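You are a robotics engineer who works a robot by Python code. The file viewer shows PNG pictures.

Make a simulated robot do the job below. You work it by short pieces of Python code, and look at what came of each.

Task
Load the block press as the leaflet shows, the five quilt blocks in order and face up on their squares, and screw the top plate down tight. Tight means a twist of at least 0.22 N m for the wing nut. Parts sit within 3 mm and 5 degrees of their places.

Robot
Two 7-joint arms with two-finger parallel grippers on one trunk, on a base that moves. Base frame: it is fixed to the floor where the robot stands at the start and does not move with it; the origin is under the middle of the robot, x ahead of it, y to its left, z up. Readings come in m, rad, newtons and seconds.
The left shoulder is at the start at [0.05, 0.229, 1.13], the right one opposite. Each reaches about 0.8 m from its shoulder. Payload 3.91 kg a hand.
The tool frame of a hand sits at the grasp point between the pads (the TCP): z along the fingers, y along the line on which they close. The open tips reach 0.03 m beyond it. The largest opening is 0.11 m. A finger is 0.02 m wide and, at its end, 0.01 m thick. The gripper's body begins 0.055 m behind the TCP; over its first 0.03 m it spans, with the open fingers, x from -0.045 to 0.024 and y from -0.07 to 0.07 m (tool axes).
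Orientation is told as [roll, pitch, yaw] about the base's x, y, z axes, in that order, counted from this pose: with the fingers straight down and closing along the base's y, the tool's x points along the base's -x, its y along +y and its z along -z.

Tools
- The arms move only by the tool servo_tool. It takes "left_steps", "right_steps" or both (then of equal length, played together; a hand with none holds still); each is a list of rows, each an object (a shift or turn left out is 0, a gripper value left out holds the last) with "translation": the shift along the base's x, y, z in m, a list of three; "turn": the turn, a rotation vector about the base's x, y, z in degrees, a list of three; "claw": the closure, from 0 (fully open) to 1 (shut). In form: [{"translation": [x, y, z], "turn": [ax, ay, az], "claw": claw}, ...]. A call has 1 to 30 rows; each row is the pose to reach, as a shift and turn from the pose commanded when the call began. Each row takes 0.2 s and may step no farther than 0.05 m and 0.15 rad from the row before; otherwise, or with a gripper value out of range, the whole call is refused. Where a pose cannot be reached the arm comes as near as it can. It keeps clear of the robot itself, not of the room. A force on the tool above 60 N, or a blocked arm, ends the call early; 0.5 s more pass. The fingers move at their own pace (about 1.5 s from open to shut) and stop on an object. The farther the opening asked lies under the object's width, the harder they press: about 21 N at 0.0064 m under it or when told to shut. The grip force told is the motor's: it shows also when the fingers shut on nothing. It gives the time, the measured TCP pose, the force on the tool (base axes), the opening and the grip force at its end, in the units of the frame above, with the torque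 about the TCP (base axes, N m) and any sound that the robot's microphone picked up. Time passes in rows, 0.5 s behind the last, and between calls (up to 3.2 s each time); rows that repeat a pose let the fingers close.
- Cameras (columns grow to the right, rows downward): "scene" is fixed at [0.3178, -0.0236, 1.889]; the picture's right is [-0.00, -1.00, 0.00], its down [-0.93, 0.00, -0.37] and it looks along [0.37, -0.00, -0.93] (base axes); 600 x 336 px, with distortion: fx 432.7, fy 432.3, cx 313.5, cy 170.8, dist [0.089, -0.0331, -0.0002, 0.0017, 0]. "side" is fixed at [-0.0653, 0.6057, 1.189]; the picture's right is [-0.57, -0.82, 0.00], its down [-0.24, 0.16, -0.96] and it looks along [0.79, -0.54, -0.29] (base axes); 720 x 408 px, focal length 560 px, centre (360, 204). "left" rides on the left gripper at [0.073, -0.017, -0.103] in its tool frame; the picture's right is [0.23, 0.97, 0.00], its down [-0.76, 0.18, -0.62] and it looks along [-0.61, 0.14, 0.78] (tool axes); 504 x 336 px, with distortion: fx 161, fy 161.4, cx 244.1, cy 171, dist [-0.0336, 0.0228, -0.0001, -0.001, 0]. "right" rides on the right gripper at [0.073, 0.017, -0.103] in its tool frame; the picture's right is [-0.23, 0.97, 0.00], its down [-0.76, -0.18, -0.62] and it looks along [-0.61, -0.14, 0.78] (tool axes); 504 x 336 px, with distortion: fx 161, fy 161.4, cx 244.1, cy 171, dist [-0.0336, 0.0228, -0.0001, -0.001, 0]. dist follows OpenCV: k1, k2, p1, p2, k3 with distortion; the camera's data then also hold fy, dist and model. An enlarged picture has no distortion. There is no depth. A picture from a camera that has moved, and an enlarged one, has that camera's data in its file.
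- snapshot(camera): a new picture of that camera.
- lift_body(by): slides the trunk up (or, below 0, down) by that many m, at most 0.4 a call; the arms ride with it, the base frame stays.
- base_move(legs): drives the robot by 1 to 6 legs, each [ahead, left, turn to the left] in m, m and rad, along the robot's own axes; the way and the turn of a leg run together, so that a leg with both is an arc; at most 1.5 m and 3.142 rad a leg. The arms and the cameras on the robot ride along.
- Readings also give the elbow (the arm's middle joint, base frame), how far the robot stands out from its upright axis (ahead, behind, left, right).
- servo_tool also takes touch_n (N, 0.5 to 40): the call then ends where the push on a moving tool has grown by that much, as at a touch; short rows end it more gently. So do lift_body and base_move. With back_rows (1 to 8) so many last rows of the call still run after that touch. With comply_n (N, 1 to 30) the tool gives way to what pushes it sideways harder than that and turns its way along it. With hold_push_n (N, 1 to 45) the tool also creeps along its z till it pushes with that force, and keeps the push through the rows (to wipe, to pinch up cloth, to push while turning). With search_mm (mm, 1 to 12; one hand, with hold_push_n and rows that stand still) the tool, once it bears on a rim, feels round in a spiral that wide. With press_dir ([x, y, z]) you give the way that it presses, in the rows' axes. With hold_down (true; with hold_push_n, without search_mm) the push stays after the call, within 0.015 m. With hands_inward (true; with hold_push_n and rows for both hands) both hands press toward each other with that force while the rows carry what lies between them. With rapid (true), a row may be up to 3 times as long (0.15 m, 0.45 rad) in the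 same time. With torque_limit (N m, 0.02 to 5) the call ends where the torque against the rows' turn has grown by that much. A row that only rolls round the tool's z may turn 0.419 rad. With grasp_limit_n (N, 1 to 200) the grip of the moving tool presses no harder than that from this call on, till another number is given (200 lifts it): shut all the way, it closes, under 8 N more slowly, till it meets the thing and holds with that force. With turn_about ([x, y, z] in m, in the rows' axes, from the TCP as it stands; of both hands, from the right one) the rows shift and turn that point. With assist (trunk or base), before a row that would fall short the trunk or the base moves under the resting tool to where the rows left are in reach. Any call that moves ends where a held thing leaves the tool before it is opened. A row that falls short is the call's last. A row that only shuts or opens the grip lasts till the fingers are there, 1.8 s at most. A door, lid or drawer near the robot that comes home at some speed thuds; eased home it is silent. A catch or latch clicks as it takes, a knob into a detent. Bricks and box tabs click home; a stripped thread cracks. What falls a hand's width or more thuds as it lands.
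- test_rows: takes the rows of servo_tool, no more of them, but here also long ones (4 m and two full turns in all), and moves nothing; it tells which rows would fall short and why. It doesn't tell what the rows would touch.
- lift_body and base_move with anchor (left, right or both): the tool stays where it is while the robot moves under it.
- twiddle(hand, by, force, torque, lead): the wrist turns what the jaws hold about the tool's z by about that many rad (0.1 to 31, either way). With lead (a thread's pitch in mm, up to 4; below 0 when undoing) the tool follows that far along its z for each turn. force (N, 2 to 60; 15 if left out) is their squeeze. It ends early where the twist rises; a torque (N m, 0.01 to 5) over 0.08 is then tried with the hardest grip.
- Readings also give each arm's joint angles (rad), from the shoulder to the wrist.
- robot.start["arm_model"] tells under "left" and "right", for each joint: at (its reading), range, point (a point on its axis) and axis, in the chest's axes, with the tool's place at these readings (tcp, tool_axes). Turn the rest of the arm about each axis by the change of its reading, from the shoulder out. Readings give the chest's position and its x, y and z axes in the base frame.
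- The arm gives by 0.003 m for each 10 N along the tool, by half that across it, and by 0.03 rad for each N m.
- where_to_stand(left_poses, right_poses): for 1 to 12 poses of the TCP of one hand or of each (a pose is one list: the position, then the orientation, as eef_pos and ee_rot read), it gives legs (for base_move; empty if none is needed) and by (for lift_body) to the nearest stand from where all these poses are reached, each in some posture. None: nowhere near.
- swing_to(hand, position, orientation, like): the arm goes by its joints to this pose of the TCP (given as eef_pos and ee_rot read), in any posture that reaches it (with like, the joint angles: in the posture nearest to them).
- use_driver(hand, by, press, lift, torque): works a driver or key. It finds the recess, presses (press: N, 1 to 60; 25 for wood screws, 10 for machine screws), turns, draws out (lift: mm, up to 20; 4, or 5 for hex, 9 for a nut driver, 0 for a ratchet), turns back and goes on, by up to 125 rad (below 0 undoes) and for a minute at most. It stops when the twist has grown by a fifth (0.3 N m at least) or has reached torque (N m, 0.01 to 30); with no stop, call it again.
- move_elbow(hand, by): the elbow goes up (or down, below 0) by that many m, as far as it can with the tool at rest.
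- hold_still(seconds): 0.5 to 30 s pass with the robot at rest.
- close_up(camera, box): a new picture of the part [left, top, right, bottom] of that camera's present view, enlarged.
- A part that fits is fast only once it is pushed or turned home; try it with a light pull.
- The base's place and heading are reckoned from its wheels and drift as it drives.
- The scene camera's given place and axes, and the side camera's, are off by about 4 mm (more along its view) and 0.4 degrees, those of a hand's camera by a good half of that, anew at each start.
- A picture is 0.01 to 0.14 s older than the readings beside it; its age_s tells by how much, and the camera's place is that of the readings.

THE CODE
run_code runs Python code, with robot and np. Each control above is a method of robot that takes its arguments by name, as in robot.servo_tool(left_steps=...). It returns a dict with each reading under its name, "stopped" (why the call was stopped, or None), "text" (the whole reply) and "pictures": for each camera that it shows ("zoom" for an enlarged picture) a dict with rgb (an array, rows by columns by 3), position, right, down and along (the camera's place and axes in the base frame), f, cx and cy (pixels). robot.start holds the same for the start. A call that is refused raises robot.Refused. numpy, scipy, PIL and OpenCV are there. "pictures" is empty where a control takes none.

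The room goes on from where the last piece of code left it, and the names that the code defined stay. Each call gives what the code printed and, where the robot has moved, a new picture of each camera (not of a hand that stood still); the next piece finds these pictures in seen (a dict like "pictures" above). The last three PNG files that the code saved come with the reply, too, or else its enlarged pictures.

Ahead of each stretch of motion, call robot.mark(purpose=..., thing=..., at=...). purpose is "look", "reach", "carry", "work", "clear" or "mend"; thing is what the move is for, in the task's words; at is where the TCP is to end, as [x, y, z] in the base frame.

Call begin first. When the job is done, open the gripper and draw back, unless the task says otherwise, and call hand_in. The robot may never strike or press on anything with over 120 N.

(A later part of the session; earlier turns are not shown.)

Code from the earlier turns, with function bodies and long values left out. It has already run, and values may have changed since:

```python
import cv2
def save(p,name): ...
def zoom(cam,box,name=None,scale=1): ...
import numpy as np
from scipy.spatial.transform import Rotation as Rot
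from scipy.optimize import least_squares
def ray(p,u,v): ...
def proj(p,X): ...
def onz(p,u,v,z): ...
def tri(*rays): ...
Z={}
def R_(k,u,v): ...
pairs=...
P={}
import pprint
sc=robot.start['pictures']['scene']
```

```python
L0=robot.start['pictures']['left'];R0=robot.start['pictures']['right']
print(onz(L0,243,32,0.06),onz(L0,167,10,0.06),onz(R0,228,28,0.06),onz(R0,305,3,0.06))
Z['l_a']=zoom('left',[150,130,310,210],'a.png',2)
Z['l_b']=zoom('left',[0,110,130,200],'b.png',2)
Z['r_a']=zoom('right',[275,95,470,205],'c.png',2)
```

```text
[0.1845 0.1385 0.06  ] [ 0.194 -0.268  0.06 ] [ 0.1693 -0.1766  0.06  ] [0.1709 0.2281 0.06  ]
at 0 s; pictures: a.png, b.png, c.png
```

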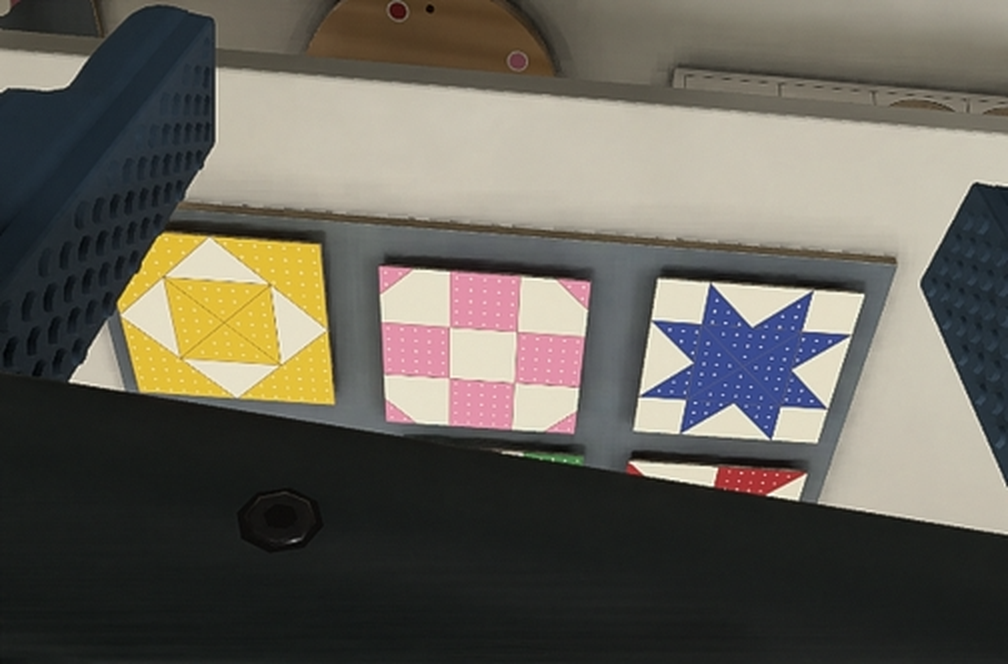

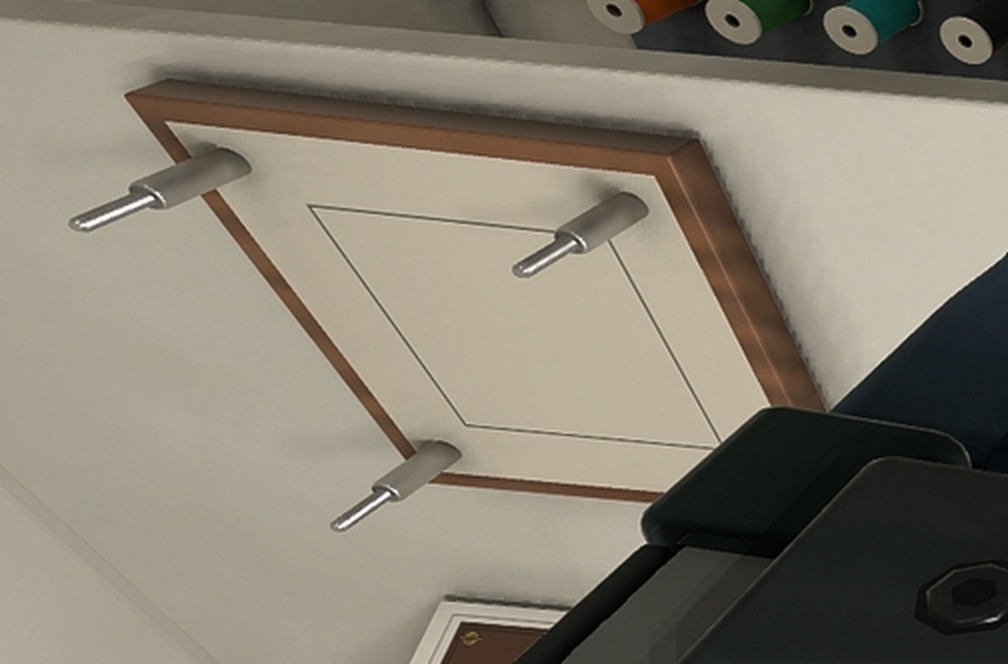

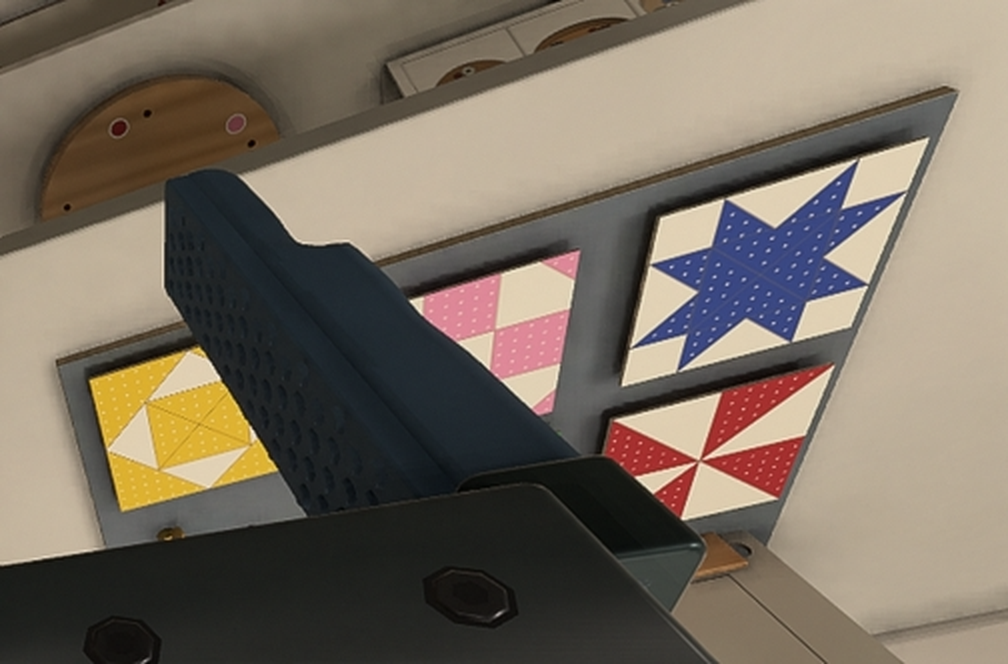

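```python
Z['r_b']=zoom('right',[160,150,260,215],'a.png',2)
zoom('left',[130,0,330,130],'b.png',2)
zoom('scene',[100,236,600,336],'c.png',2)
```

```text
at 0 s; pictures: a.png, b.png, c.png
```

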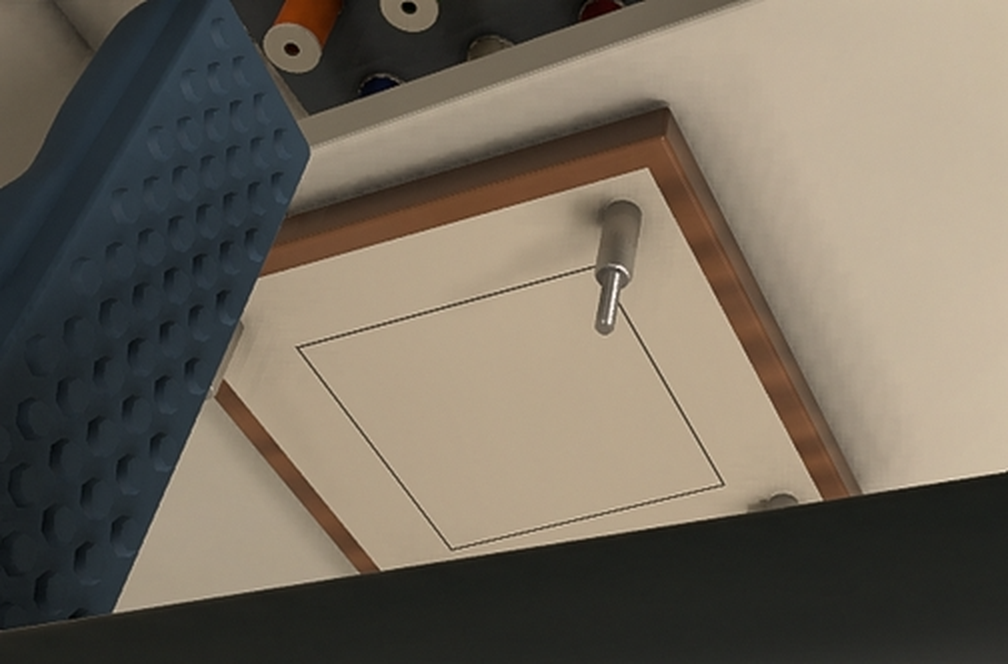

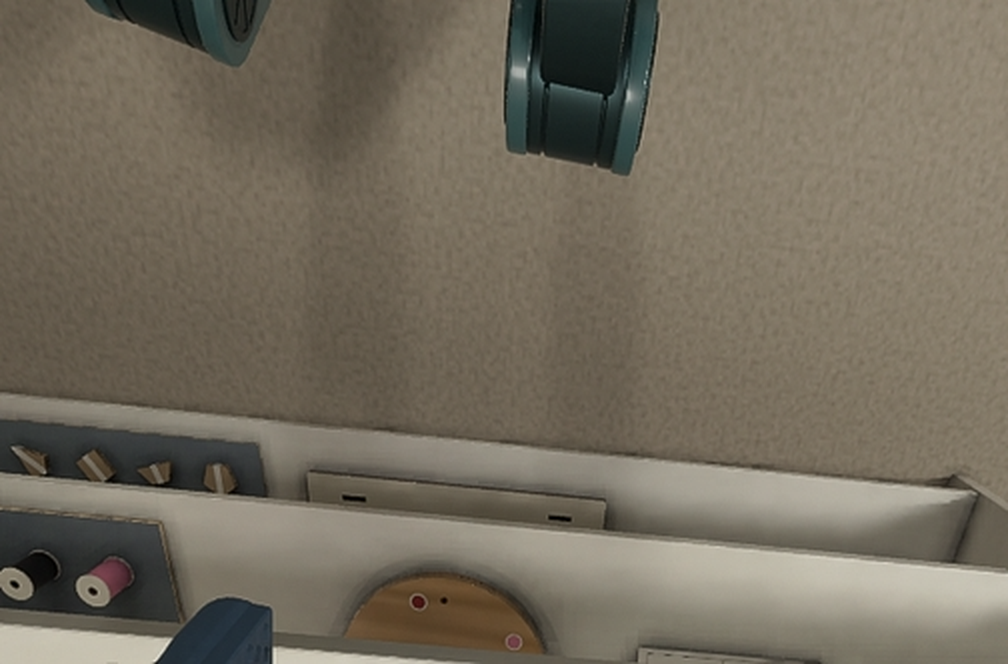

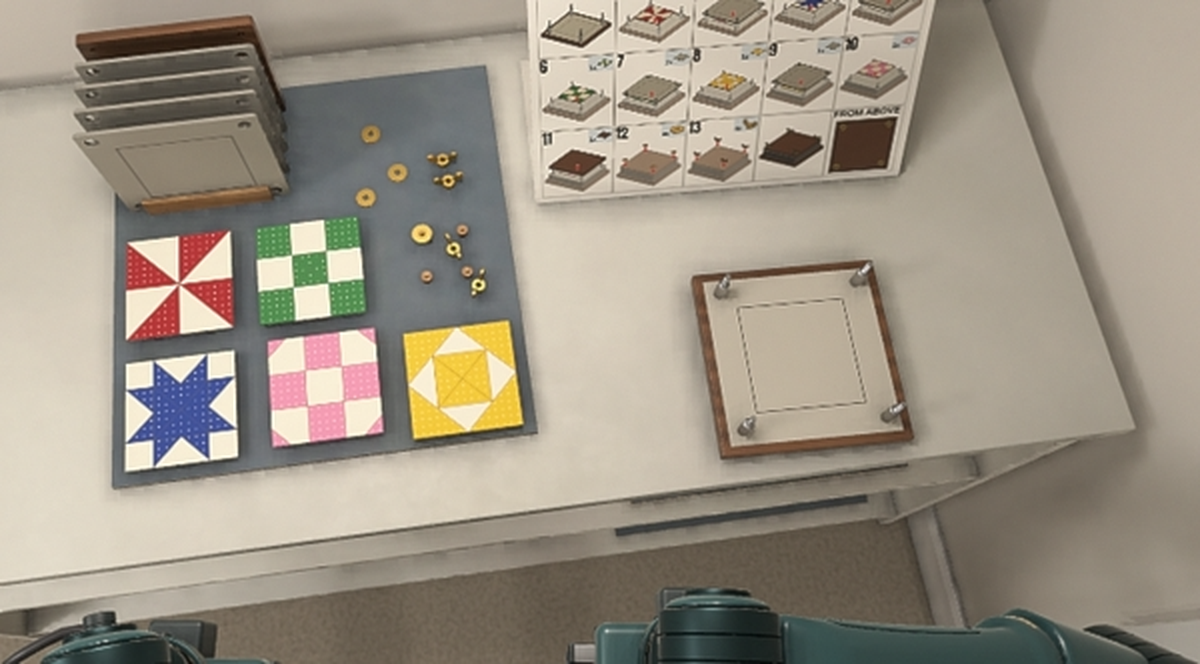

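```python
def unz(u,v,s): return ((u+.5)/s-.5,(v+.5)/s-.5)
OBS=[]  # (camname, pic, pt, u, v, sigma)
def subpix(p,u,v,w=4):
    g=cv2.cvtColor(p['rgb'],cv2.COLOR_RGB2GRAY).astype(np.float32)
    c=cv2.cornerSubPix(g,np.array([[[u,v]]],np.float32),(w,w),(-1,-1),(3,50,1e-3))[0,0]
    return c if np.hypot(c[0]-u,c[1]-v)<1.5 else (u,v)
for k,(g,a,b) in pairs.items():
    OBS.append(('scene',Z['sc_'+g],k,*unz(*a,2),0.5)); OBS.append(('side',Z['sd_'+g],k,*unz(*b,1.6),0.6))
OBS.append(('scene',Z['sc_press'],'sq_NL',*unz(477,481,2),0.5))
hand={('left','l_a'):{'yel_NL':(320,243),'yel_FL':(335,404),'pnk_NR':(379,266),'pnk_NL':(590,281),'pnk_FL':(574,433),'pnk_FR':(387,422),'blu_NR':(656,279),'blu_NL':(865,294),'blu_FL':(818,442),'blu_FR':(633,430),'red_NR':(628,461),'red_NL':(807,473),'mat_NL':(896,264)},
('left','l_b'):{'lin_NR':(165,121),'lin_NL':(654,176),'sq_NR':(308,205),'sq_FR':(466,425),'st_NR':(77,224),'st_NL':(520,270),'st_FR':(338,525)},
('right','r_a'):{'yel_NR':(89,379),'yel_FR':(121,511),'pnk_NL':(580,250),'blu_NR':(658,216),'blu_NL':(929,138),'blu_FL':(850,327),'blu_FR':(622,386),'red_NL':(834,364),'red_FL':(780,497),'red_NR':(610,418),'mat_NL':(958,92),'mat_NR':(56,364)},
('right','r_b'):{'lin_NL':(649,168),'sq_NR':(297,348),'sq_FR':(452,550),'sq_FL':(724,485),'st_NL':(604,327)}}
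for (c,k),d in hand.items():
    for n,uv in d.items(): OBS.append((c,Z[k],n,*unz(*uv,2),0.7))
P['sq_NL']=P['sq_FL']+P['sq_NR']-P['sq_FR']
def corr(p,c):
    # c: 3 shift, 3 rotvec in camera axes
    A=np.stack([p['right'],p['down'],p['along']],1); U,_,Vt=np.linalg.svd(A); A=U@Vt
    B=A@Rot.from_rotvec(c[3:]).as_matrix(); q=dict(p)
    q['position']=np.array(p['position'])+A@c[:3]; q['right'],q['down'],q['along']=B.T
    return q
names=list(P); cams=['scene','side','left','right']
sig={'scene':[.003,.003,.005]+[.005]*3,'side':[.003,.003,.005]+[.005]*3,'left':[.0017,.0017,.003]+[.003]*3,'right':[.0017,.0017,.003]+[.003]*3}
def res(x):
    C={c:x[6*i:6*i+6] for i,c in enumerate(cams)}; X=dict(zip(names,x[24:].reshape(-1,3))); r=[]
    cache={}
    for c,p,n,u,v,s in OBS:
        if id(p) not in cache: cache[id(p)]=corr(p,C[c])
        r+=list((proj(cache[id(p)],X[n])[0]-[u,v])/s)
    for c in cams: r+=list(C[c]/sig[c])
    for grp in [[n for n in names if n[:3] in('red','blu','grn','pnk','yel')],[n for n in names if n[:3] in('sq_','lin')],[n for n in names if n[:3]=='st_']]:
        z=np.array([X[n][2] for n in grp]); r+=list((z-z.mean())/0.0001)
    return np.array(r)
s=least_squares(res,np.r_[np.zeros(24),np.array([P[n] for n in names]).ravel()],loss='soft_l1')
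CC={c:s.x[6*i:6*i+6] for i,c in enumerate(cams)}; X=dict(zip(names,s.x[24:].reshape(-1,3)))
print(CC, np.sqrt(np.mean(s.fun**2)))
for n in names: print(n,X[n])
for b in ('red','blu','grn','pnk','yel','sq'):
    c=[X[b+'_'+k] for k in('FL','FR','NR','NL')]
    d=c[0]-c[3]+c[1]-c[2]
    print(b,np.mean(c,0),[round(np.linalg.norm(c[i]-c[i-1])*1000,1) for i in range(4)],np.degrees(np.arctan2(d[1],d[0])))
c=[X['st_'+k] for k in('FL','FR','NR','NL')];print([round(np.linalg.norm(c[i]-c[i-1])*1000,1) for i in range(4)],np.mean(c,0))
```

```text
{'scene': array([-0.002 ,  0.0003, -0.0021,  0.0061,  0.0015, -0.0057]), 'side': array([ 0.0027,  0.0022,  0.0008, -0.0033, -0.0012, -0.0012]), 'left': array([ 0.0001,  0.0007, -0.0017, -0.0003, -0.0004,  0.0015]), 'right': array([-0.    ,  0.0001,  0.0021, -0.0007, -0.0017,  0.0011])} 0.6203529282272531
sq_FL [ 0.6929 -0.2617  0.7998]
sq_FR [ 0.7043 -0.3765  0.7998]
sq_NR [ 0.5898 -0.388   0.7998]
lin_FL [ 0.7218 -0.2263  0.7998]
lin_NL [ 0.5428 -0.2439  0.7998]
lin_NR [ 0.5608 -0.4233  0.7998]
st_FL [ 0.7085 -0.2425  0.8553]
st_FR [ 0.7229 -0.3913  0.8553]
st_NL [ 0.5591 -0.2572  0.8553]
st_NR [ 0.5741 -0.4068  0.8553]
red_FL [0.7657 0.4076 0.7994]
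red_FR [0.7809 0.2953 0.7994]
red_NR [0.6693 0.2799 0.7994]
red_NL [0.6539 0.3923 0.7994]
blu_FL [0.627  0.3891 0.7994]
blu_FR [0.6428 0.2766 0.7995]
blu_NR [0.5305 0.2609 0.7994]
blu_NL [0.515  0.3736 0.7994]
grn_FL [0.784  0.2666 0.7994]
grn_FR [0.7981 0.1541 0.7994]
grn_NR [0.6866 0.1392 0.7994]
grn_NL [0.6717 0.2514 0.7994]
pnk_FL [0.6528 0.2417 0.7994]
pnk_FR [0.6684 0.1289 0.7995]
pnk_NR [0.5559 0.1137 0.7995]
pnk_NL [0.5405 0.226  0.7994]
yel_FL [0.6615 0.0979 0.7994]
yel_FR [ 0.677  -0.015   0.7994]
yel_NR [ 0.5647 -0.0301  0.7994]
yel_NL [0.5492 0.082  0.7994]
mat_NL [0.5003 0.3893 0.7869]
mat_NR [ 0.5596 -0.046   0.7871]
h_TL [0.8094 0.3971 0.9529]
h_TR [0.8299 0.2486 0.9529]
sqb_TL [0.8117 0.3796 0.935 ]
sqb_TR [0.8272 0.2655 0.9353]
h_BR [0.8285 0.2481 0.8044]
h_BL [0.8089 0.3977 0.8033]
w1 [0.908  0.1476 0.7903]
w2 [0.8584 0.114  0.7901]
w3 [0.8266 0.1486 0.7903]
w4 [0.7788 0.0823 0.7991]
n1 [0.8721 0.0625 0.7968]
n2 [0.845  0.0554 0.7969]
n3 [0.7616 0.0472 0.7969]
n4 [0.7194 0.0187 0.7964]
peg2 [0.7838 0.0382 0.8023]
peg3 [0.7284 0.0759 0.8022]
peg4 [0.7346 0.0314 0.8023]
sq_NL [ 0.5781 -0.2732  0.7998]
red [0.7174 0.3438 0.7994] [np.float64(112.9), np.float64(113.3), np.float64(112.7), np.float64(113.4)] 7.830086003655835
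blu [0.5788 0.325  0.7994] [np.float64(113.1), np.float64(113.6), np.float64(113.4), np.float64(113.8)] 7.944606016851001
grn [0.7351 0.2028 0.7994] [np.float64(113.3), np.float64(113.5), np.float64(112.5), np.float64(113.1)] 7.659774224434328
pnk [0.6044 0.1776 0.7994] [np.float64(113.3), np.float64(113.9), np.float64(113.5), np.float64(113.3)] 7.831309675817019
yel [0.6131 0.0337 0.7994] [np.float64(113.4), np.float64(114.0), np.float64(113.3), np.float64(113.2)] 7.857601460370198
sq [ 0.6413 -0.3248  0.7998] [np.float64(115.4), np.float64(115.4), np.float64(115.0), np.float64(115.4)] 5.706533436975391
[np.float64(150.0), np.float64(149.5), np.float64(149.6), np.float64(150.3)] [ 0.6412 -0.3244  0.8553]
at 0 s; pictures: none, as the robot has not moved
```

```python
def cp(c,p): return corr(p,CC[c])
def tri2(g,a,b):
    return tri(ray(cp('scene',Z['sc_'+g]),*unz(*a,2)),ray(cp('side',Z['sd_'+g]),*unz(*b,1.6)))
TH=np.radians(7.75)
eu=np.array([np.cos(TH),np.sin(TH),0]);ev=np.array([-np.sin(TH),np.cos(TH),0]);ez=np.array([0,0,1.])
RT=np.stack([eu,ev,ez],1)
def toT(X): return np.asarray(X)@RT
def frT(X): return np.asarray(X)@RT.T
for n in ['h_TL','h_TR','h_BL','h_BR','w1','w2','w3','w4','n1','n2','n3','n4','peg2','peg3','peg4','mat_NL','mat_NR','st_FL','st_FR','st_NL','st_NR']: print(n,toT(X[n]))
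for b in ('red','blu','grn','pnk','yel','sq'): print(b,toT(np.mean([X[b+'_'+k] for k in('FL','FR','NR','NL')],0)))
# top edges, assume z top
scr=cp('scene',Z['sc_rack'])
for nm,uv in [('b1f',(450,349)),('b1b',(450,340)),('b2f',(450,284)),('b2b',(450,275)),('b3f',(450,221)),('b3b',(450,212)),('b4f',(450,159)),('b4b',(450,150)),('tf',(450,98)),('tb',(450,72))]:
    print(nm,toT(onz(scr,*unz(*uv,2),0.968)))
scf=cp('scene',sc)
for uv in [(0,324),(150,303),(300,284),(440,265),(570,247),(5,115),(506,62)]:
    print(uv,toT(onz(scf,*uv,0.781)))
zz=zoom('scene',[420,220,600,336],'a.png',2)
zoom('right',[0,0,260,200],'b.png',2)
zoom('side',[95,150,200,215],'c.png',1.6)
R0t=np.diag([-1.,1,-1])
def rpy(R): return Rot.from_matrix(R@R0t.T).as_euler('xyz')
def fromrpy(e): return Rot.from_euler('xyz',e).as_matrix()@R0t
for uu in (0.80,0.85,0.9,0.95):
    pose=list(frT([uu,0.2,0.98]))+[0,0,TH+np.pi/2]
    r=robot.where_to_stand(left_poses=[pose]);print(uu,{k:v for k,v in r.items() if k not in('pictures',)})
```

```text
h_TL [0.8556 0.2844 0.9529]
h_TR [0.8558 0.1344 0.9529]
h_BL [0.8551 0.2849 0.8033]
h_BR [0.8544 0.1341 0.8044]
w1 [0.9196 0.0238 0.7903]
w2 [ 0.8659 -0.0028  0.7901]
w3 [0.8391 0.0358 0.7903]
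w4 [ 0.7827 -0.0235  0.7991]
n1 [ 0.8726 -0.0557  0.7968]
n2 [ 0.8448 -0.0591  0.7969]
n3 [ 0.7611 -0.0559  0.7969]
n4 [ 0.7153 -0.0784  0.7964]
peg2 [ 0.7818 -0.0678  0.8023]
peg3 [ 0.732  -0.023   0.8022]
peg4 [ 0.7321 -0.0679  0.8023]
mat_NL [0.5482 0.3183 0.7869]
mat_NR [ 0.5483 -0.121   0.7871]
st_FL [ 0.6693 -0.3358  0.8553]
st_FR [ 0.6636 -0.4852  0.8553]
st_NL [ 0.5194 -0.3302  0.8553]
st_NR [ 0.514  -0.4805  0.8553]
red [0.7572 0.2439 0.7994]
blu [0.6174 0.244  0.7994]
grn [0.7557 0.1018 0.7994]
pnk [0.6228 0.0945 0.7994]
yel [ 0.612  -0.0493  0.7994]
sq [ 0.5916 -0.4083  0.7998]
b1f [0.8551 0.2119 0.968 ]
b1b [0.8588 0.2119 0.968 ]
b2f [0.8822 0.2118 0.968 ]
b2b [0.886  0.2118 0.968 ]
b3f [0.909  0.2116 0.968 ]
b3b [0.9129 0.2116 0.968 ]
b4f [0.9359 0.2115 0.968 ]
b4b [0.9398 0.2115 0.968 ]
tf [0.9628 0.2113 0.968 ]
tb [0.9745 0.2113 0.968 ]
(0, 324) [0.473  0.6498 0.781 ]
(150, 303) [0.4696 0.3109 0.781 ]
(300, 284) [ 0.4638 -0.0543  0.781 ]
(440, 265) [ 0.4658 -0.4099  0.781 ]
(570, 247) [ 0.4719 -0.741   0.781 ]
(5, 115) [1.0433 0.7134 0.781 ]
(506, 62) [ 1.0392 -0.751   0.781 ]
0.8 {'stopped': None, 'text': 'legs: [[0.15, 0.0, 0.0], [0.0, 0.0, -0.524]]\nby: 0.0', 'legs': [[0.15, 0.0, 0.0], [0.0, 0.0, -0.524]], 'by': 0.0}
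0.85 {'stopped': None, 'text': 'legs: [[0.15, 0.075, 0.0], [0.0, 0.0, -1.047]]\nby: 0.0', 'legs': [[0.15, 0.075, 0.0], [0.0, 0.0, -1.047]], 'by': 0.0}
0.9 {'stopped': None, 'text': 'legs: [[0.15, 0.15, 0.0], [0.0, 0.0, -1.047]]\nby: 0.0', 'legs': [[0.15, 0.15, 0.0], [0.0, 0.0, -1.047]], 'by': 0.0}
0.95 {'stopped': None, 'text': 'legs: [[0.15, 0.15, 0.0], [0.0, 0.0, -1.047]]\nby: 0.0', 'legs': [[0.15, 0.15, 0.0], [0.0, 0.0, -1.047]], 'by': 0.0}
at 0 s; pictures: scene, side, a.png, b.png, c.png
```

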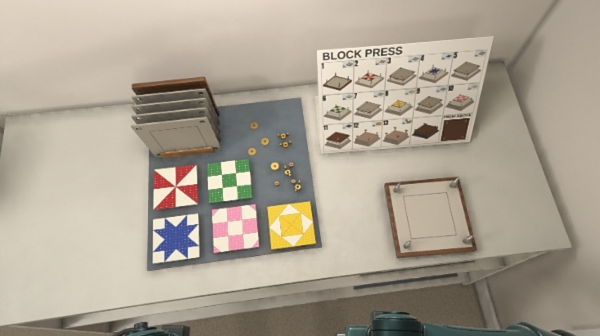

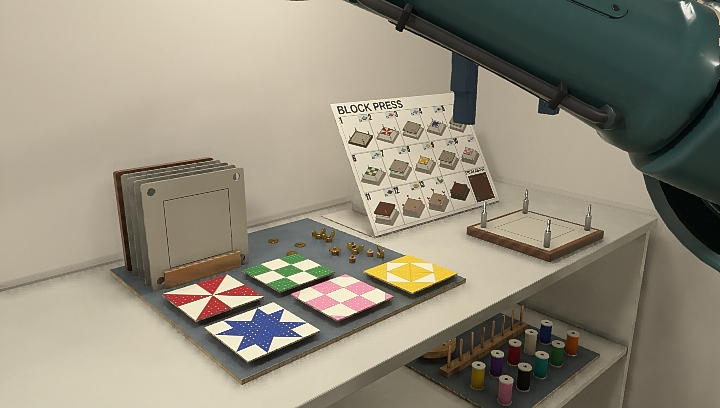

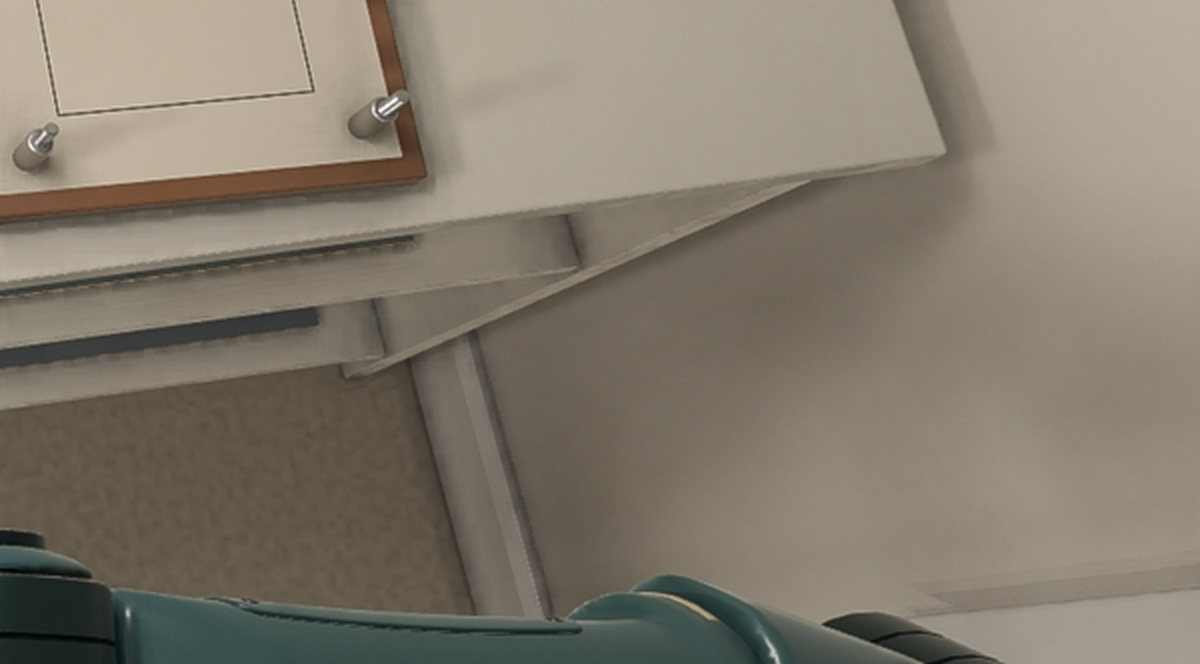

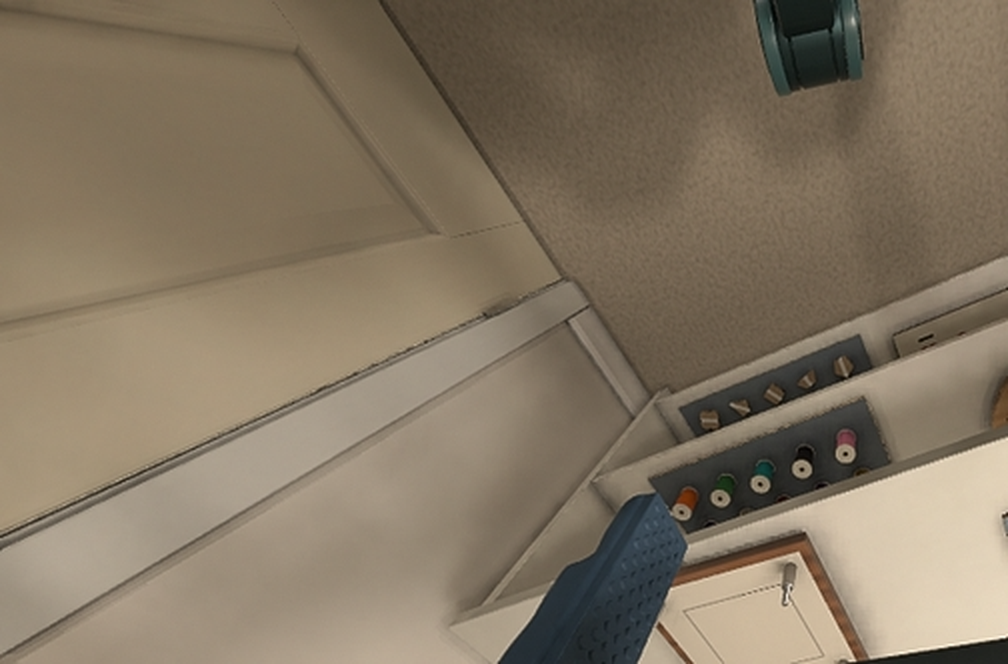

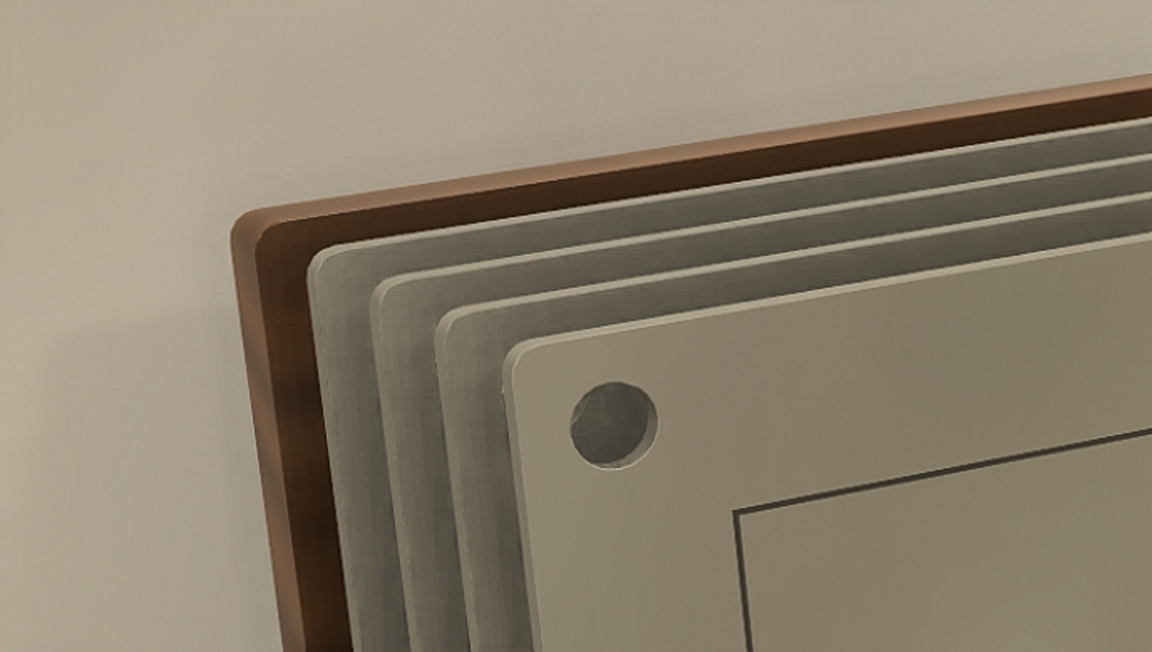

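```python
for uu in (0.70,0.75,0.80,0.85,0.9,0.95):
    pl=list(frT([uu,0.229,0.95]))+[0,0,TH]; pr=list(frT([uu,-0.229,0.95]))+[0,0,TH]
    r=robot.where_to_stand(left_poses=[pl],right_poses=[pr]);print(uu,r['text'].replace('\n',' '))
zl=zoom('left',[130,0,290,60],'a.png',2)
zr=zoom('right',[190,0,350,60],'b.png',2)
zoom('side',[380,250,720,408],'c.png',1.6)
```

```text
0.7 legs: [[0.15, 0.075, 0.0]] by: 0.0
0.75 legs: [[0.15, 0.075, 0.0]] by: 0.0
0.8 legs: None by: None
0.85 legs: None by: None
0.9 legs: None by: None
0.95 legs: None by: None
at 0 s; pictures: scene, side, a.png, b.png, c.png
```

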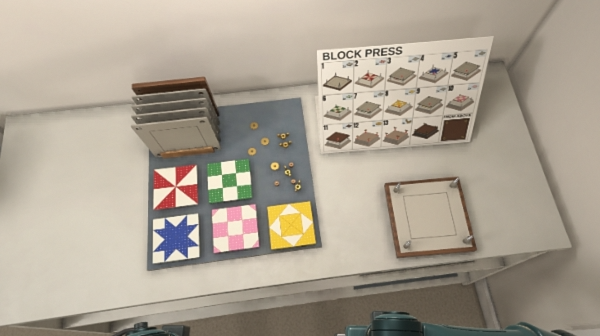

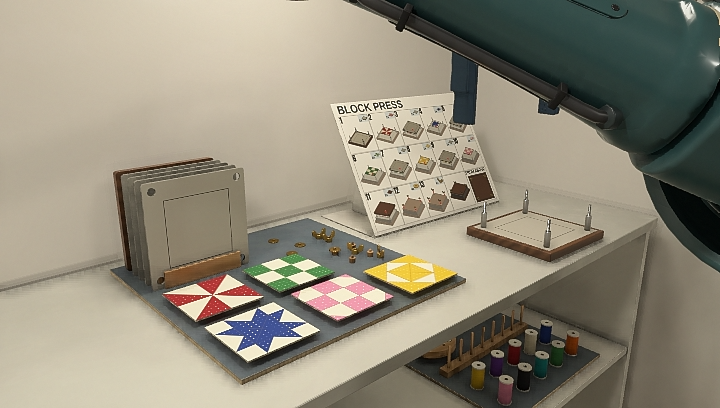

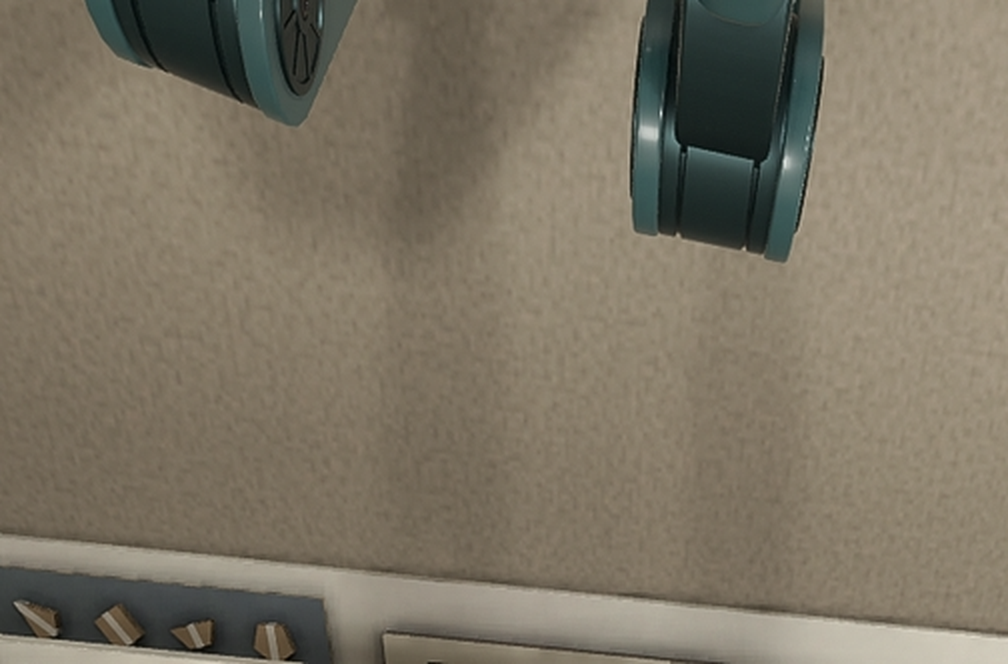

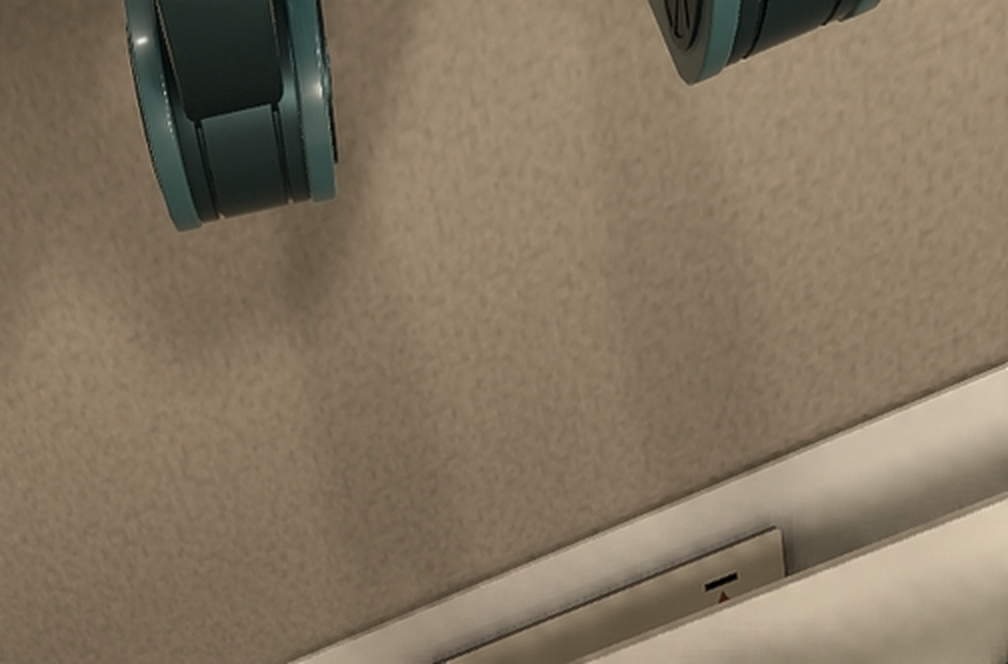

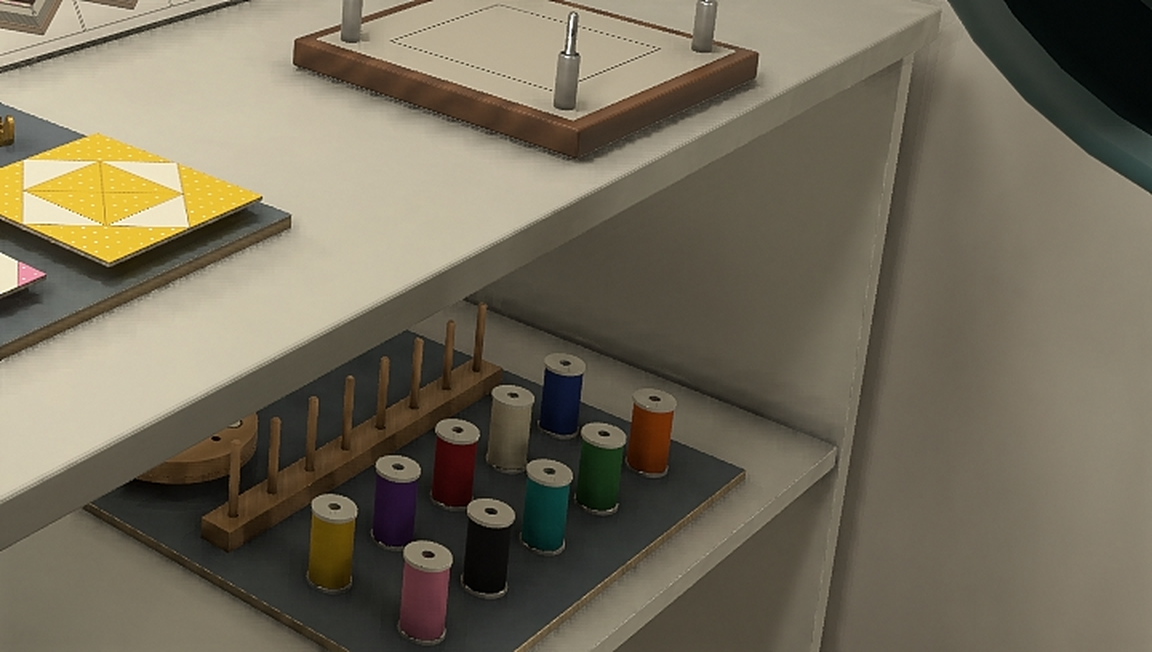

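```python
print(tri(ray(zl,*unz(298,125,2)),ray(zr,*unz(333,198,2))))
print(tri(ray(zl,*unz(635,232,2)),ray(zr,*unz(692,84,2))))
print(tri(ray(zl,*unz(785,262,2)),ray(zr,*unz(850,20,2))))
zs=zoom('side',[380,250,720,408])
print('shelf',tri(ray(cp('scene',zz),*unz(578,268,2)),ray(cp('side',zs),*unz(836,448,1.6))), toT(tri(ray(cp('scene',zz),*unz(578,268,2)),ray(cp('side',zs),*unz(836,448,1.6)))[0]))
print('corner',toT(tri(ray(cp('scene',zz),*unz(945,152,2)),ray(cp('side',zs),*unz(940,8,1.6)))[0]))
print('floor',[toT(onz(cp('scene',zz),*unz(*uv,2),0)) for uv in [(346,378),(412,365),(474,612)]])
zrr=zoom('right',[0,0,260,200])
print('door',[toT(onz(cp('right',zrr),*unz(*uv,2),0)) for uv in [(380,0),(563,278),(650,395),(1008,258)]])
AM=robot.start['arm_model']
def fk(h,q,full=False):
    m=AM[h];R=np.eye(3);t=np.zeros(3);pts=[];axs=[]
    for i in range(7):
        a=np.array(m['axis'][i]);a=a/np.linalg.norm(a);p=np.array(m['point'][i])
        pts.append(R@p+t);axs.append(R@a)
        Ri=Rot.from_rotvec(a*(q[i]-m['at'][i])).as_matrix()
        t=R@(p-Ri@p)+t;R=R@Ri
    P_=R@np.array(m['tcp'])+t; Rt=R@np.array(m['tool_axes']).T
    return (P_,Rt,np.array(pts),np.array(axs)) if full else (P_,Rt)
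for h in('left','right'):
    p,Rr,pts,axs=fk(h,np.zeros(7),True);print(h,p,Rr,pts,axs,sep='\n')
```

```text
(array([ 0.2011, -0.0996,  0.4322]), [np.float64(0.001634357813722271), np.float64(0.0016343578137222507)])
(array([0.2028, 0.0987, 0.4479]), [np.float64(0.0019518337748379276), np.float64(0.0019518337748379785)])
(array([0.1949, 0.1901, 0.4198]), [np.float64(0.0013372004510394551), np.float64(0.0013372004510394315)])
shelf (array([ 0.5778, -0.6483,  0.4392]), [np.float64(0.001253909343976983), np.float64(0.0012539093439770143)]) [ 0.4851 -0.7203  0.4392]
corner [ 0.4725 -0.7465  0.7785]
floor [array([ 0.4804, -0.7255,  0.    ]), array([ 0.4832, -0.7764,  0.    ]), array([ 0.3094, -0.774 ,  0.    ])]
door [array([-0.2023, -0.7924,  0.    ]), array([ 0.2164, -0.7932,  0.    ]), array([ 0.4841, -0.7722,  0.    ]), array([0.5076, 0.0597, 0.    ])]
left
[ 0.0502  0.229  -0.7999]
[[-1.     -0.0001  0.    ]
 [-0.0001  1.      0.0002]
 [-0.      0.0002 -1.    ]]
[[ 0.05    0.1646  0.    ]
 [ 0.05    0.229   0.    ]
 [ 0.05    0.229  -0.093 ]
 [ 0.0701  0.229  -0.31  ]
 [ 0.0501  0.2289 -0.4059]
 [ 0.0501  0.2289 -0.6099]
 [ 0.0502  0.2289 -0.6649]]
[[ 0.     -1.      0.    ]
 [ 1.      0.      0.    ]
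 [-0.0001 -0.      1.    ]
 [-0.     -1.     -0.    ]
 [-0.0001 -0.0001  1.    ]
 [ 0.0001 -1.     -0.0002]
 [-0.     -0.0002  1.    ]]
right
[ 0.0499 -0.2291 -0.8   ]
[[-1.      0.0001  0.    ]
 [ 0.0001  1.     -0.0001]
 [-0.     -0.0001 -1.    ]]
[[ 0.05   -0.1646  0.    ]
 [ 0.05   -0.229   0.    ]
 [ 0.0501 -0.229  -0.093 ]
 [ 0.07   -0.229  -0.31  ]
 [ 0.05   -0.229  -0.406 ]
 [ 0.0499 -0.229  -0.61  ]
 [ 0.0499 -0.229  -0.665 ]]
[[ 0.     -1.      0.    ]
 [-1.      0.     -0.    ]
 [ 0.     -0.     -1.    ]
 [-0.0001 -1.      0.0001]
 [ 0.     -0.0001 -1.    ]
 [-0.0001 -1.      0.0001]
 [ 0.     -0.0001 -1.    ]]
at 0 s; pictures: 051_zoom.png, 052_zoom.png
```

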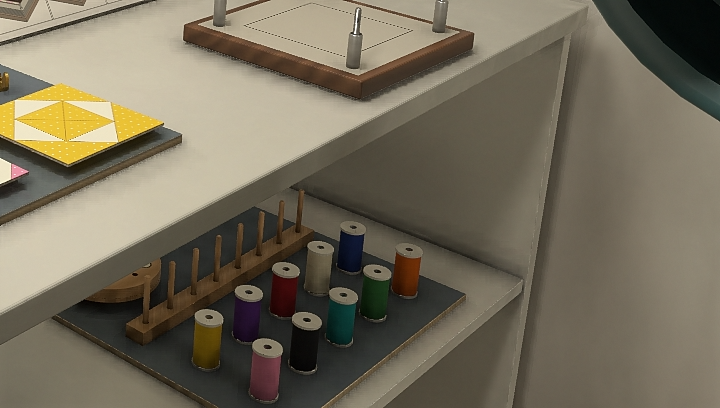

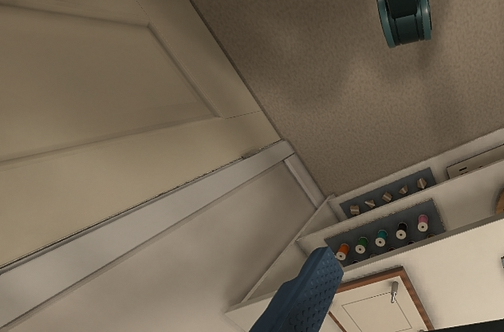

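```python
def Rx(a): c,s=np.cos(a),np.sin(a); return np.array([[1,0,0],[0,c,-s],[0,s,c]])
def Ry(a): c,s=np.cos(a),np.sin(a); return np.array([[c,0,s],[0,1,0],[-s,0,c]])
def Rz(a): c,s=np.cos(a),np.sin(a); return np.array([[c,-s,0],[s,c,0],[0,0,1]])
LIM=np.array(AM['left']['range'])
SG={'left':1,'right':-1}
def fk2(h,q):
    s=SG[h];S=np.array([.05,.229*s,0]);Rs=Ry(-q[0])@Rx(s*q[1])@Rz(s*q[2])
    E=S+Rs@[.02,0,-.31];Re=Rs@Ry(-q[3]);W=E+Re@[-.02,0,-.30]
    Rw=Re@Rz(s*q[4])@Ry(-q[5])@Rz(s*q[6]);return W+Rw@[0,0,-.19],Rw@R0t,E,W
for h in SG: print(fk2(h,robot.start[h+'_joint angles'])[:3:2],robot.start[h+'_eef_pos'])
q4s=np.linspace(0.035,2.513,500); ds=np.array([np.linalg.norm(np.array([.02,0,-.31])+Ry(-a)@[-.02,0,-.3]) for a in q4s]); i0=ds.argmax()
def ik_all(h,p,R,n=72):
    s=SG[h];S=np.array([.05,.229*s,0]);W=p-0.19*R[:,2];d=W-S;D=np.linalg.norm(d)
    if D>ds[i0] or D<ds[-1]: return np.zeros((0,8))
    q4=np.interp(-D,-ds[i0:],q4s[i0:]);w=np.array([.02,0,-.31])+Ry(-q4)@[-.02,0,-.3]
    a=w/np.linalg.norm(w);b=d/D;ax=np.cross(a,b);R0=Rot.from_rotvec(ax/np.linalg.norm(ax)*np.arccos(np.clip(a@b,-1,1))).as_matrix()
    ph=np.linspace(-np.pi,np.pi,n,endpoint=False);Rs=Rot.from_rotvec(np.outer(ph,b)).as_matrix()@R0
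    e=Rot.from_matrix(Rs).as_euler('YXZ');Rw=np.transpose(Rs@Ry(-q4),(0,2,1))@(R@R0t);f=Rot.from_matrix(Rw).as_euler('ZYZ')
    wr=lambda x:(x+np.pi)%(2*np.pi)-np.pi
    out=[]
    for fl in(0,1):
        ee=e if not fl else np.stack([e[:,0]+np.pi,np.pi-e[:,1],e[:,2]+np.pi],1)
        for fw in(0,1):
            ff=f if not fw else np.stack([f[:,0]+np.pi,-f[:,1],f[:,2]+np.pi],1)
            q=wr(np.stack([-ee[:,0],s*ee[:,1],s*ee[:,2],np.full(n,q4),s*ff[:,0],-ff[:,1],s*ff[:,2]],1))
            m=np.minimum(q-LIM[:,0],LIM[:,1]-q).min(1);out.append(np.c_[q,m][m>0])
    return np.concatenate(out)
def body(st,pT,RTl):
    # st=(ub,vb,theta_deg,chest z); pose in table frame -> chest frame
    B=Rz(np.radians(st[2]));return B.T@(np.asarray(pT,float)-[st[0],st[1],st[3]]),B.T@RTl
def down(psi): return Rz(np.radians(psi))@R0t
def horiz(psi,up):  # tool z along heading psi, tool y = up*Z
    z=Rz(np.radians(psi))@[1,0,0];y=np.array([0,0,up*1.]);return np.stack([np.cross(y,z),y,z],1)
def best(h,st,pT,Rl):
    p,R=body(st,pT,Rl);Q=ik_all(h,p,R)
    if not len(Q): return None
    return Q[Q[:,7].argmax()]
PC=np.array([0.5916,-0.4083]);PY=-2.05
def keyA(st):
    a=Rz(np.radians(PY))[:2,0];o={}
    o['blkL']=best('left',st,[*(PC+.067*a),.83],down(PY+180));o['blkR']=best('right',st,[*(PC-.067*a),.83],down(PY))
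    for ps in(90,-90):
        o['top%d'%ps]=best('left',st,[.969,.21,.975],down(ps));o['b1_%d'%ps]=best('left',st,[.857,.21,.975],down(ps))
    for up in(1,-1):
        o['put%d'%up]=best('left',st,[*(PC-.1*a),.815],horiz(PY,up))
        o['putR%d'%up]=best('right',st,[*(PC-.1*a),.815],horiz(PY,up))
    o['w1']=best('left',st,[.92,.024,.817],down(0))
    return o
for st in [(0.18,-0.04,-55,1.13),(0.18,-0.08,-55,1.13),(0.18,-0.06,-65,1.13),(0.19,-0.10,-70,1.13)]:
    print(st)
    for k,v in keyA(st).items(): print('  ',k,None if v is None else v.round(2))
```

```text
(array([0.3069, 0.1735, 0.0095]), array([0.2235, 0.4533, 0.1269])) [0.3056, 0.1742, 1.1392]
(array([ 0.3286, -0.1283, -0.0166]), array([ 0.3032, -0.4017,  0.0507])) [0.3288, -0.1272, 1.1136]
(0.18, -0.04, -55, 1.13)
   blkL [ 1.49  0.43 -1.81  1.09  1.63 -1.29 -1.55  0.72]
   blkR [ 1.33 -0.07 -1.57  1.03  1.36 -1.46  0.19  0.33]
   top90 [ 2.    0.96  1.88  0.59 -2.26 -1.44  1.07  0.55]
   b1_90 [ 2.09  0.6   1.68  1.42 -2.07 -1.26  0.62  0.75]
   top-90 [ 2.    0.96  1.88  0.59 -2.26 -1.44 -2.07  0.55]
   b1_-90 [2.15 0.61 1.71 1.42 0.99 1.21 0.65 0.8 ]
   put1 [ 0.43 -0.28 -0.93  0.99 -1.35 -1.85  0.11  0.13]
   putR1 [ 0.78  0.5  -1.57  1.56  1.54  0.44  0.92  0.9 ]
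   put-1 [ 0.43 -0.28 -0.93  0.99  1.79  1.85  0.11  0.13]
   putR-1 [ 0.78  0.5  -1.57  1.56 -1.6  -0.44  0.92  0.9 ]
   w1 [ 1.09  1.42 -1.43  1.12  1.66 -1.24  0.63  0.77]
(0.18, -0.08, -55, 1.13)
   blkL [ 1.52  0.57 -1.86  1.31  1.61 -1.26 -1.48  0.71]
   blkR [ 1.31 -0.1  -1.57  1.12  1.32 -1.48  0.3   0.31]
   top90 [ 1.88  1.12  1.73  0.35 -2.02 -1.55  1.07  0.32]
   b1_90 [ 2.11  0.71  1.64  1.34 -2.09 -1.27  0.58  0.73]
   top-90 [ 1.88  1.12  1.73  0.35 -2.02 -1.55 -2.07  0.32]
   b1_-90 [2.18 0.71 1.67 1.34 0.98 1.23 0.61 0.78]
   put1 [ 0.25 -0.22 -0.86  1.21 -1.51 -1.8   0.03  0.18]
   putR1 [ 0.74  0.47 -1.58  1.64  1.7   0.48  0.7   0.87]
   put-1 [ 0.25 -0.22 -0.86  1.21  1.63  1.8   0.03  0.18]
   putR-1 [ 0.74  0.47 -1.58  1.64 -1.44 -0.48  0.7   0.87]
   w1 [ 1.    1.5  -1.38  1.12  1.71 -1.21  0.56  0.8 ]
(0.18, -0.06, -65, 1.13)
   blkL [ 1.46  0.81 -1.75  1.43 -1.61  1.3   1.73  0.71]
   blkR [ 1.29 -0.37 -1.54  0.78  1.3  -1.48  0.06  0.03]
   top90 [ 1.99  1.26  1.45  0.47 -1.88 -1.56  0.97  0.44]
   b1_90 [ 2.26  0.88  1.47  1.36 -2.11 -1.26  0.54  0.7 ]
   top-90 [ 1.99  1.26  1.45  0.47 -1.88 -1.56 -2.17  0.44]
   b1_-90 [2.26 0.88 1.47 1.36 1.04 1.26 0.54 0.7 ]
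   put1 [ 0.21 -0.18 -0.69  1.29 -1.57 -1.8   0.01  0.2 ]
   putR1 [ 0.76  0.29 -1.56  1.45 -1.78 -0.33 -2.1   0.7 ]
   put-1 [ 0.21 -0.18 -0.69  1.29  1.57  1.8   0.01  0.2 ]
   putR-1 [ 0.76  0.29 -1.56  1.45 -1.78 -0.33  1.04  0.7 ]
   w1 [ 1.    1.72 -1.58  1.19  1.89 -1.08  0.53  0.85]
(0.19, -0.1, -70, 1.13)
   blkL [ 1.53  1.07 -1.87  1.71  1.5  -1.24 -1.3   0.7 ]
   blkR None
   top90 None
   b1_90 [ 2.34  1.1   1.22  1.25 -1.99 -1.36  0.43  0.63]
   top-90 None
   b1_-90 [2.34 1.1  1.22 1.25 1.15 1.36 0.43 0.63]
   put1 [ 0.01 -0.15 -0.59  1.51 -1.69 -1.78 -0.03  0.23]
   putR1 [ 0.71  0.22 -1.58  1.5  -1.7  -0.3  -2.26  0.62]
   put-1 [ 0.01 -0.15 -0.59  1.51  1.45  1.78 -0.03  0.23]
   putR-1 [ 0.71  0.22 -1.58  1.5  -1.7  -0.3   0.88  0.62]
   w1 [ 0.92  1.9  -1.73  1.23  2.11 -0.94  0.36  0.67]
at 0 s; pictures: none, as the robot has not moved
```

```python
ST=dict(robot.start)
def pose(h,r=None):
    r=r or ST; return np.array(r[h+'_eef_pos']),fromrpy(r[h+'_ee_rot'])
def mkrows(h,poses,claws=None,p0R0=None):
    p0,R0_=p0R0 or pose(h);rows=[]
    for i,(p,R) in enumerate(poses):
        row={'translation':[float(x) for x in p-p0],'turn':[float(x) for x in np.degrees(Rot.from_matrix(R@R0_.T).as_rotvec())]}
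        if claws is not None and claws[i] is not None: row['claw']=float(claws[i])
        rows.append(row)
    return rows
def emu(st,pT,Rl):
    p,R=body(st,pT,Rl); return p+[0,0,1.13],R
def show(r): print(r['text'])
B=(0.24,0.20,0,1.13)
def pairposes(c,yaw,z,half=.067):
    d=Rz(np.radians(yaw))@[0,1,0];c=np.array([c[0],c[1],z])
    return (c+half*d,down(yaw-90)),(c-half*d,down(yaw+90))
seq=[pairposes((.747,.244),0,.93,.075),pairposes((.747,.244),0,.824,.075),pairposes((.747,.244),0,.824,.066),pairposes((.70,.244),0,.93,.066)]
l=[emu(B,*s[0]) for s in seq];rr=[emu(B,*s[1]) for s in seq]
A=(0.18,-0.06,-56,1.13)
seq=[pairposes(PC,PY-90,.93,.066),pairposes(PC,PY-90,.83,.066)]
l+=[emu(A,*s[0]) for s in seq];rr+=[emu(A,*s[1]) for s in seq]
r=robot.test_rows(left_steps=mkrows('left',l),right_steps=mkrows('right',rr));show(r);print([k for k in r])
for s,st in [(pairposes((.747,.244),0,.824),B)]:
    print(best('left',st,*s[0]),best('right',st,*s[1]))
```

```text
right hand would fall short: row 1, 2, 3, 4, 5 (row 1: joint 7 at its end (1 is at the shoulder); short by 0.079 m and 0.471 rad; another posture of the arm reaches the last pose; with assist the robot looks for a place from which the rows are in reach)
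['stopped', 'text', 'right hand would fall short', 'pictures']
[ 1.5138  0.4332 -1.8603  1.4345  1.5609 -1.2534 -0.5604  0.7053] [ 1.3879  0.2092 -1.6739  1.272   1.439  -1.3847 -0.4865  0.6106]
at 0 s; pictures: scene, side
```

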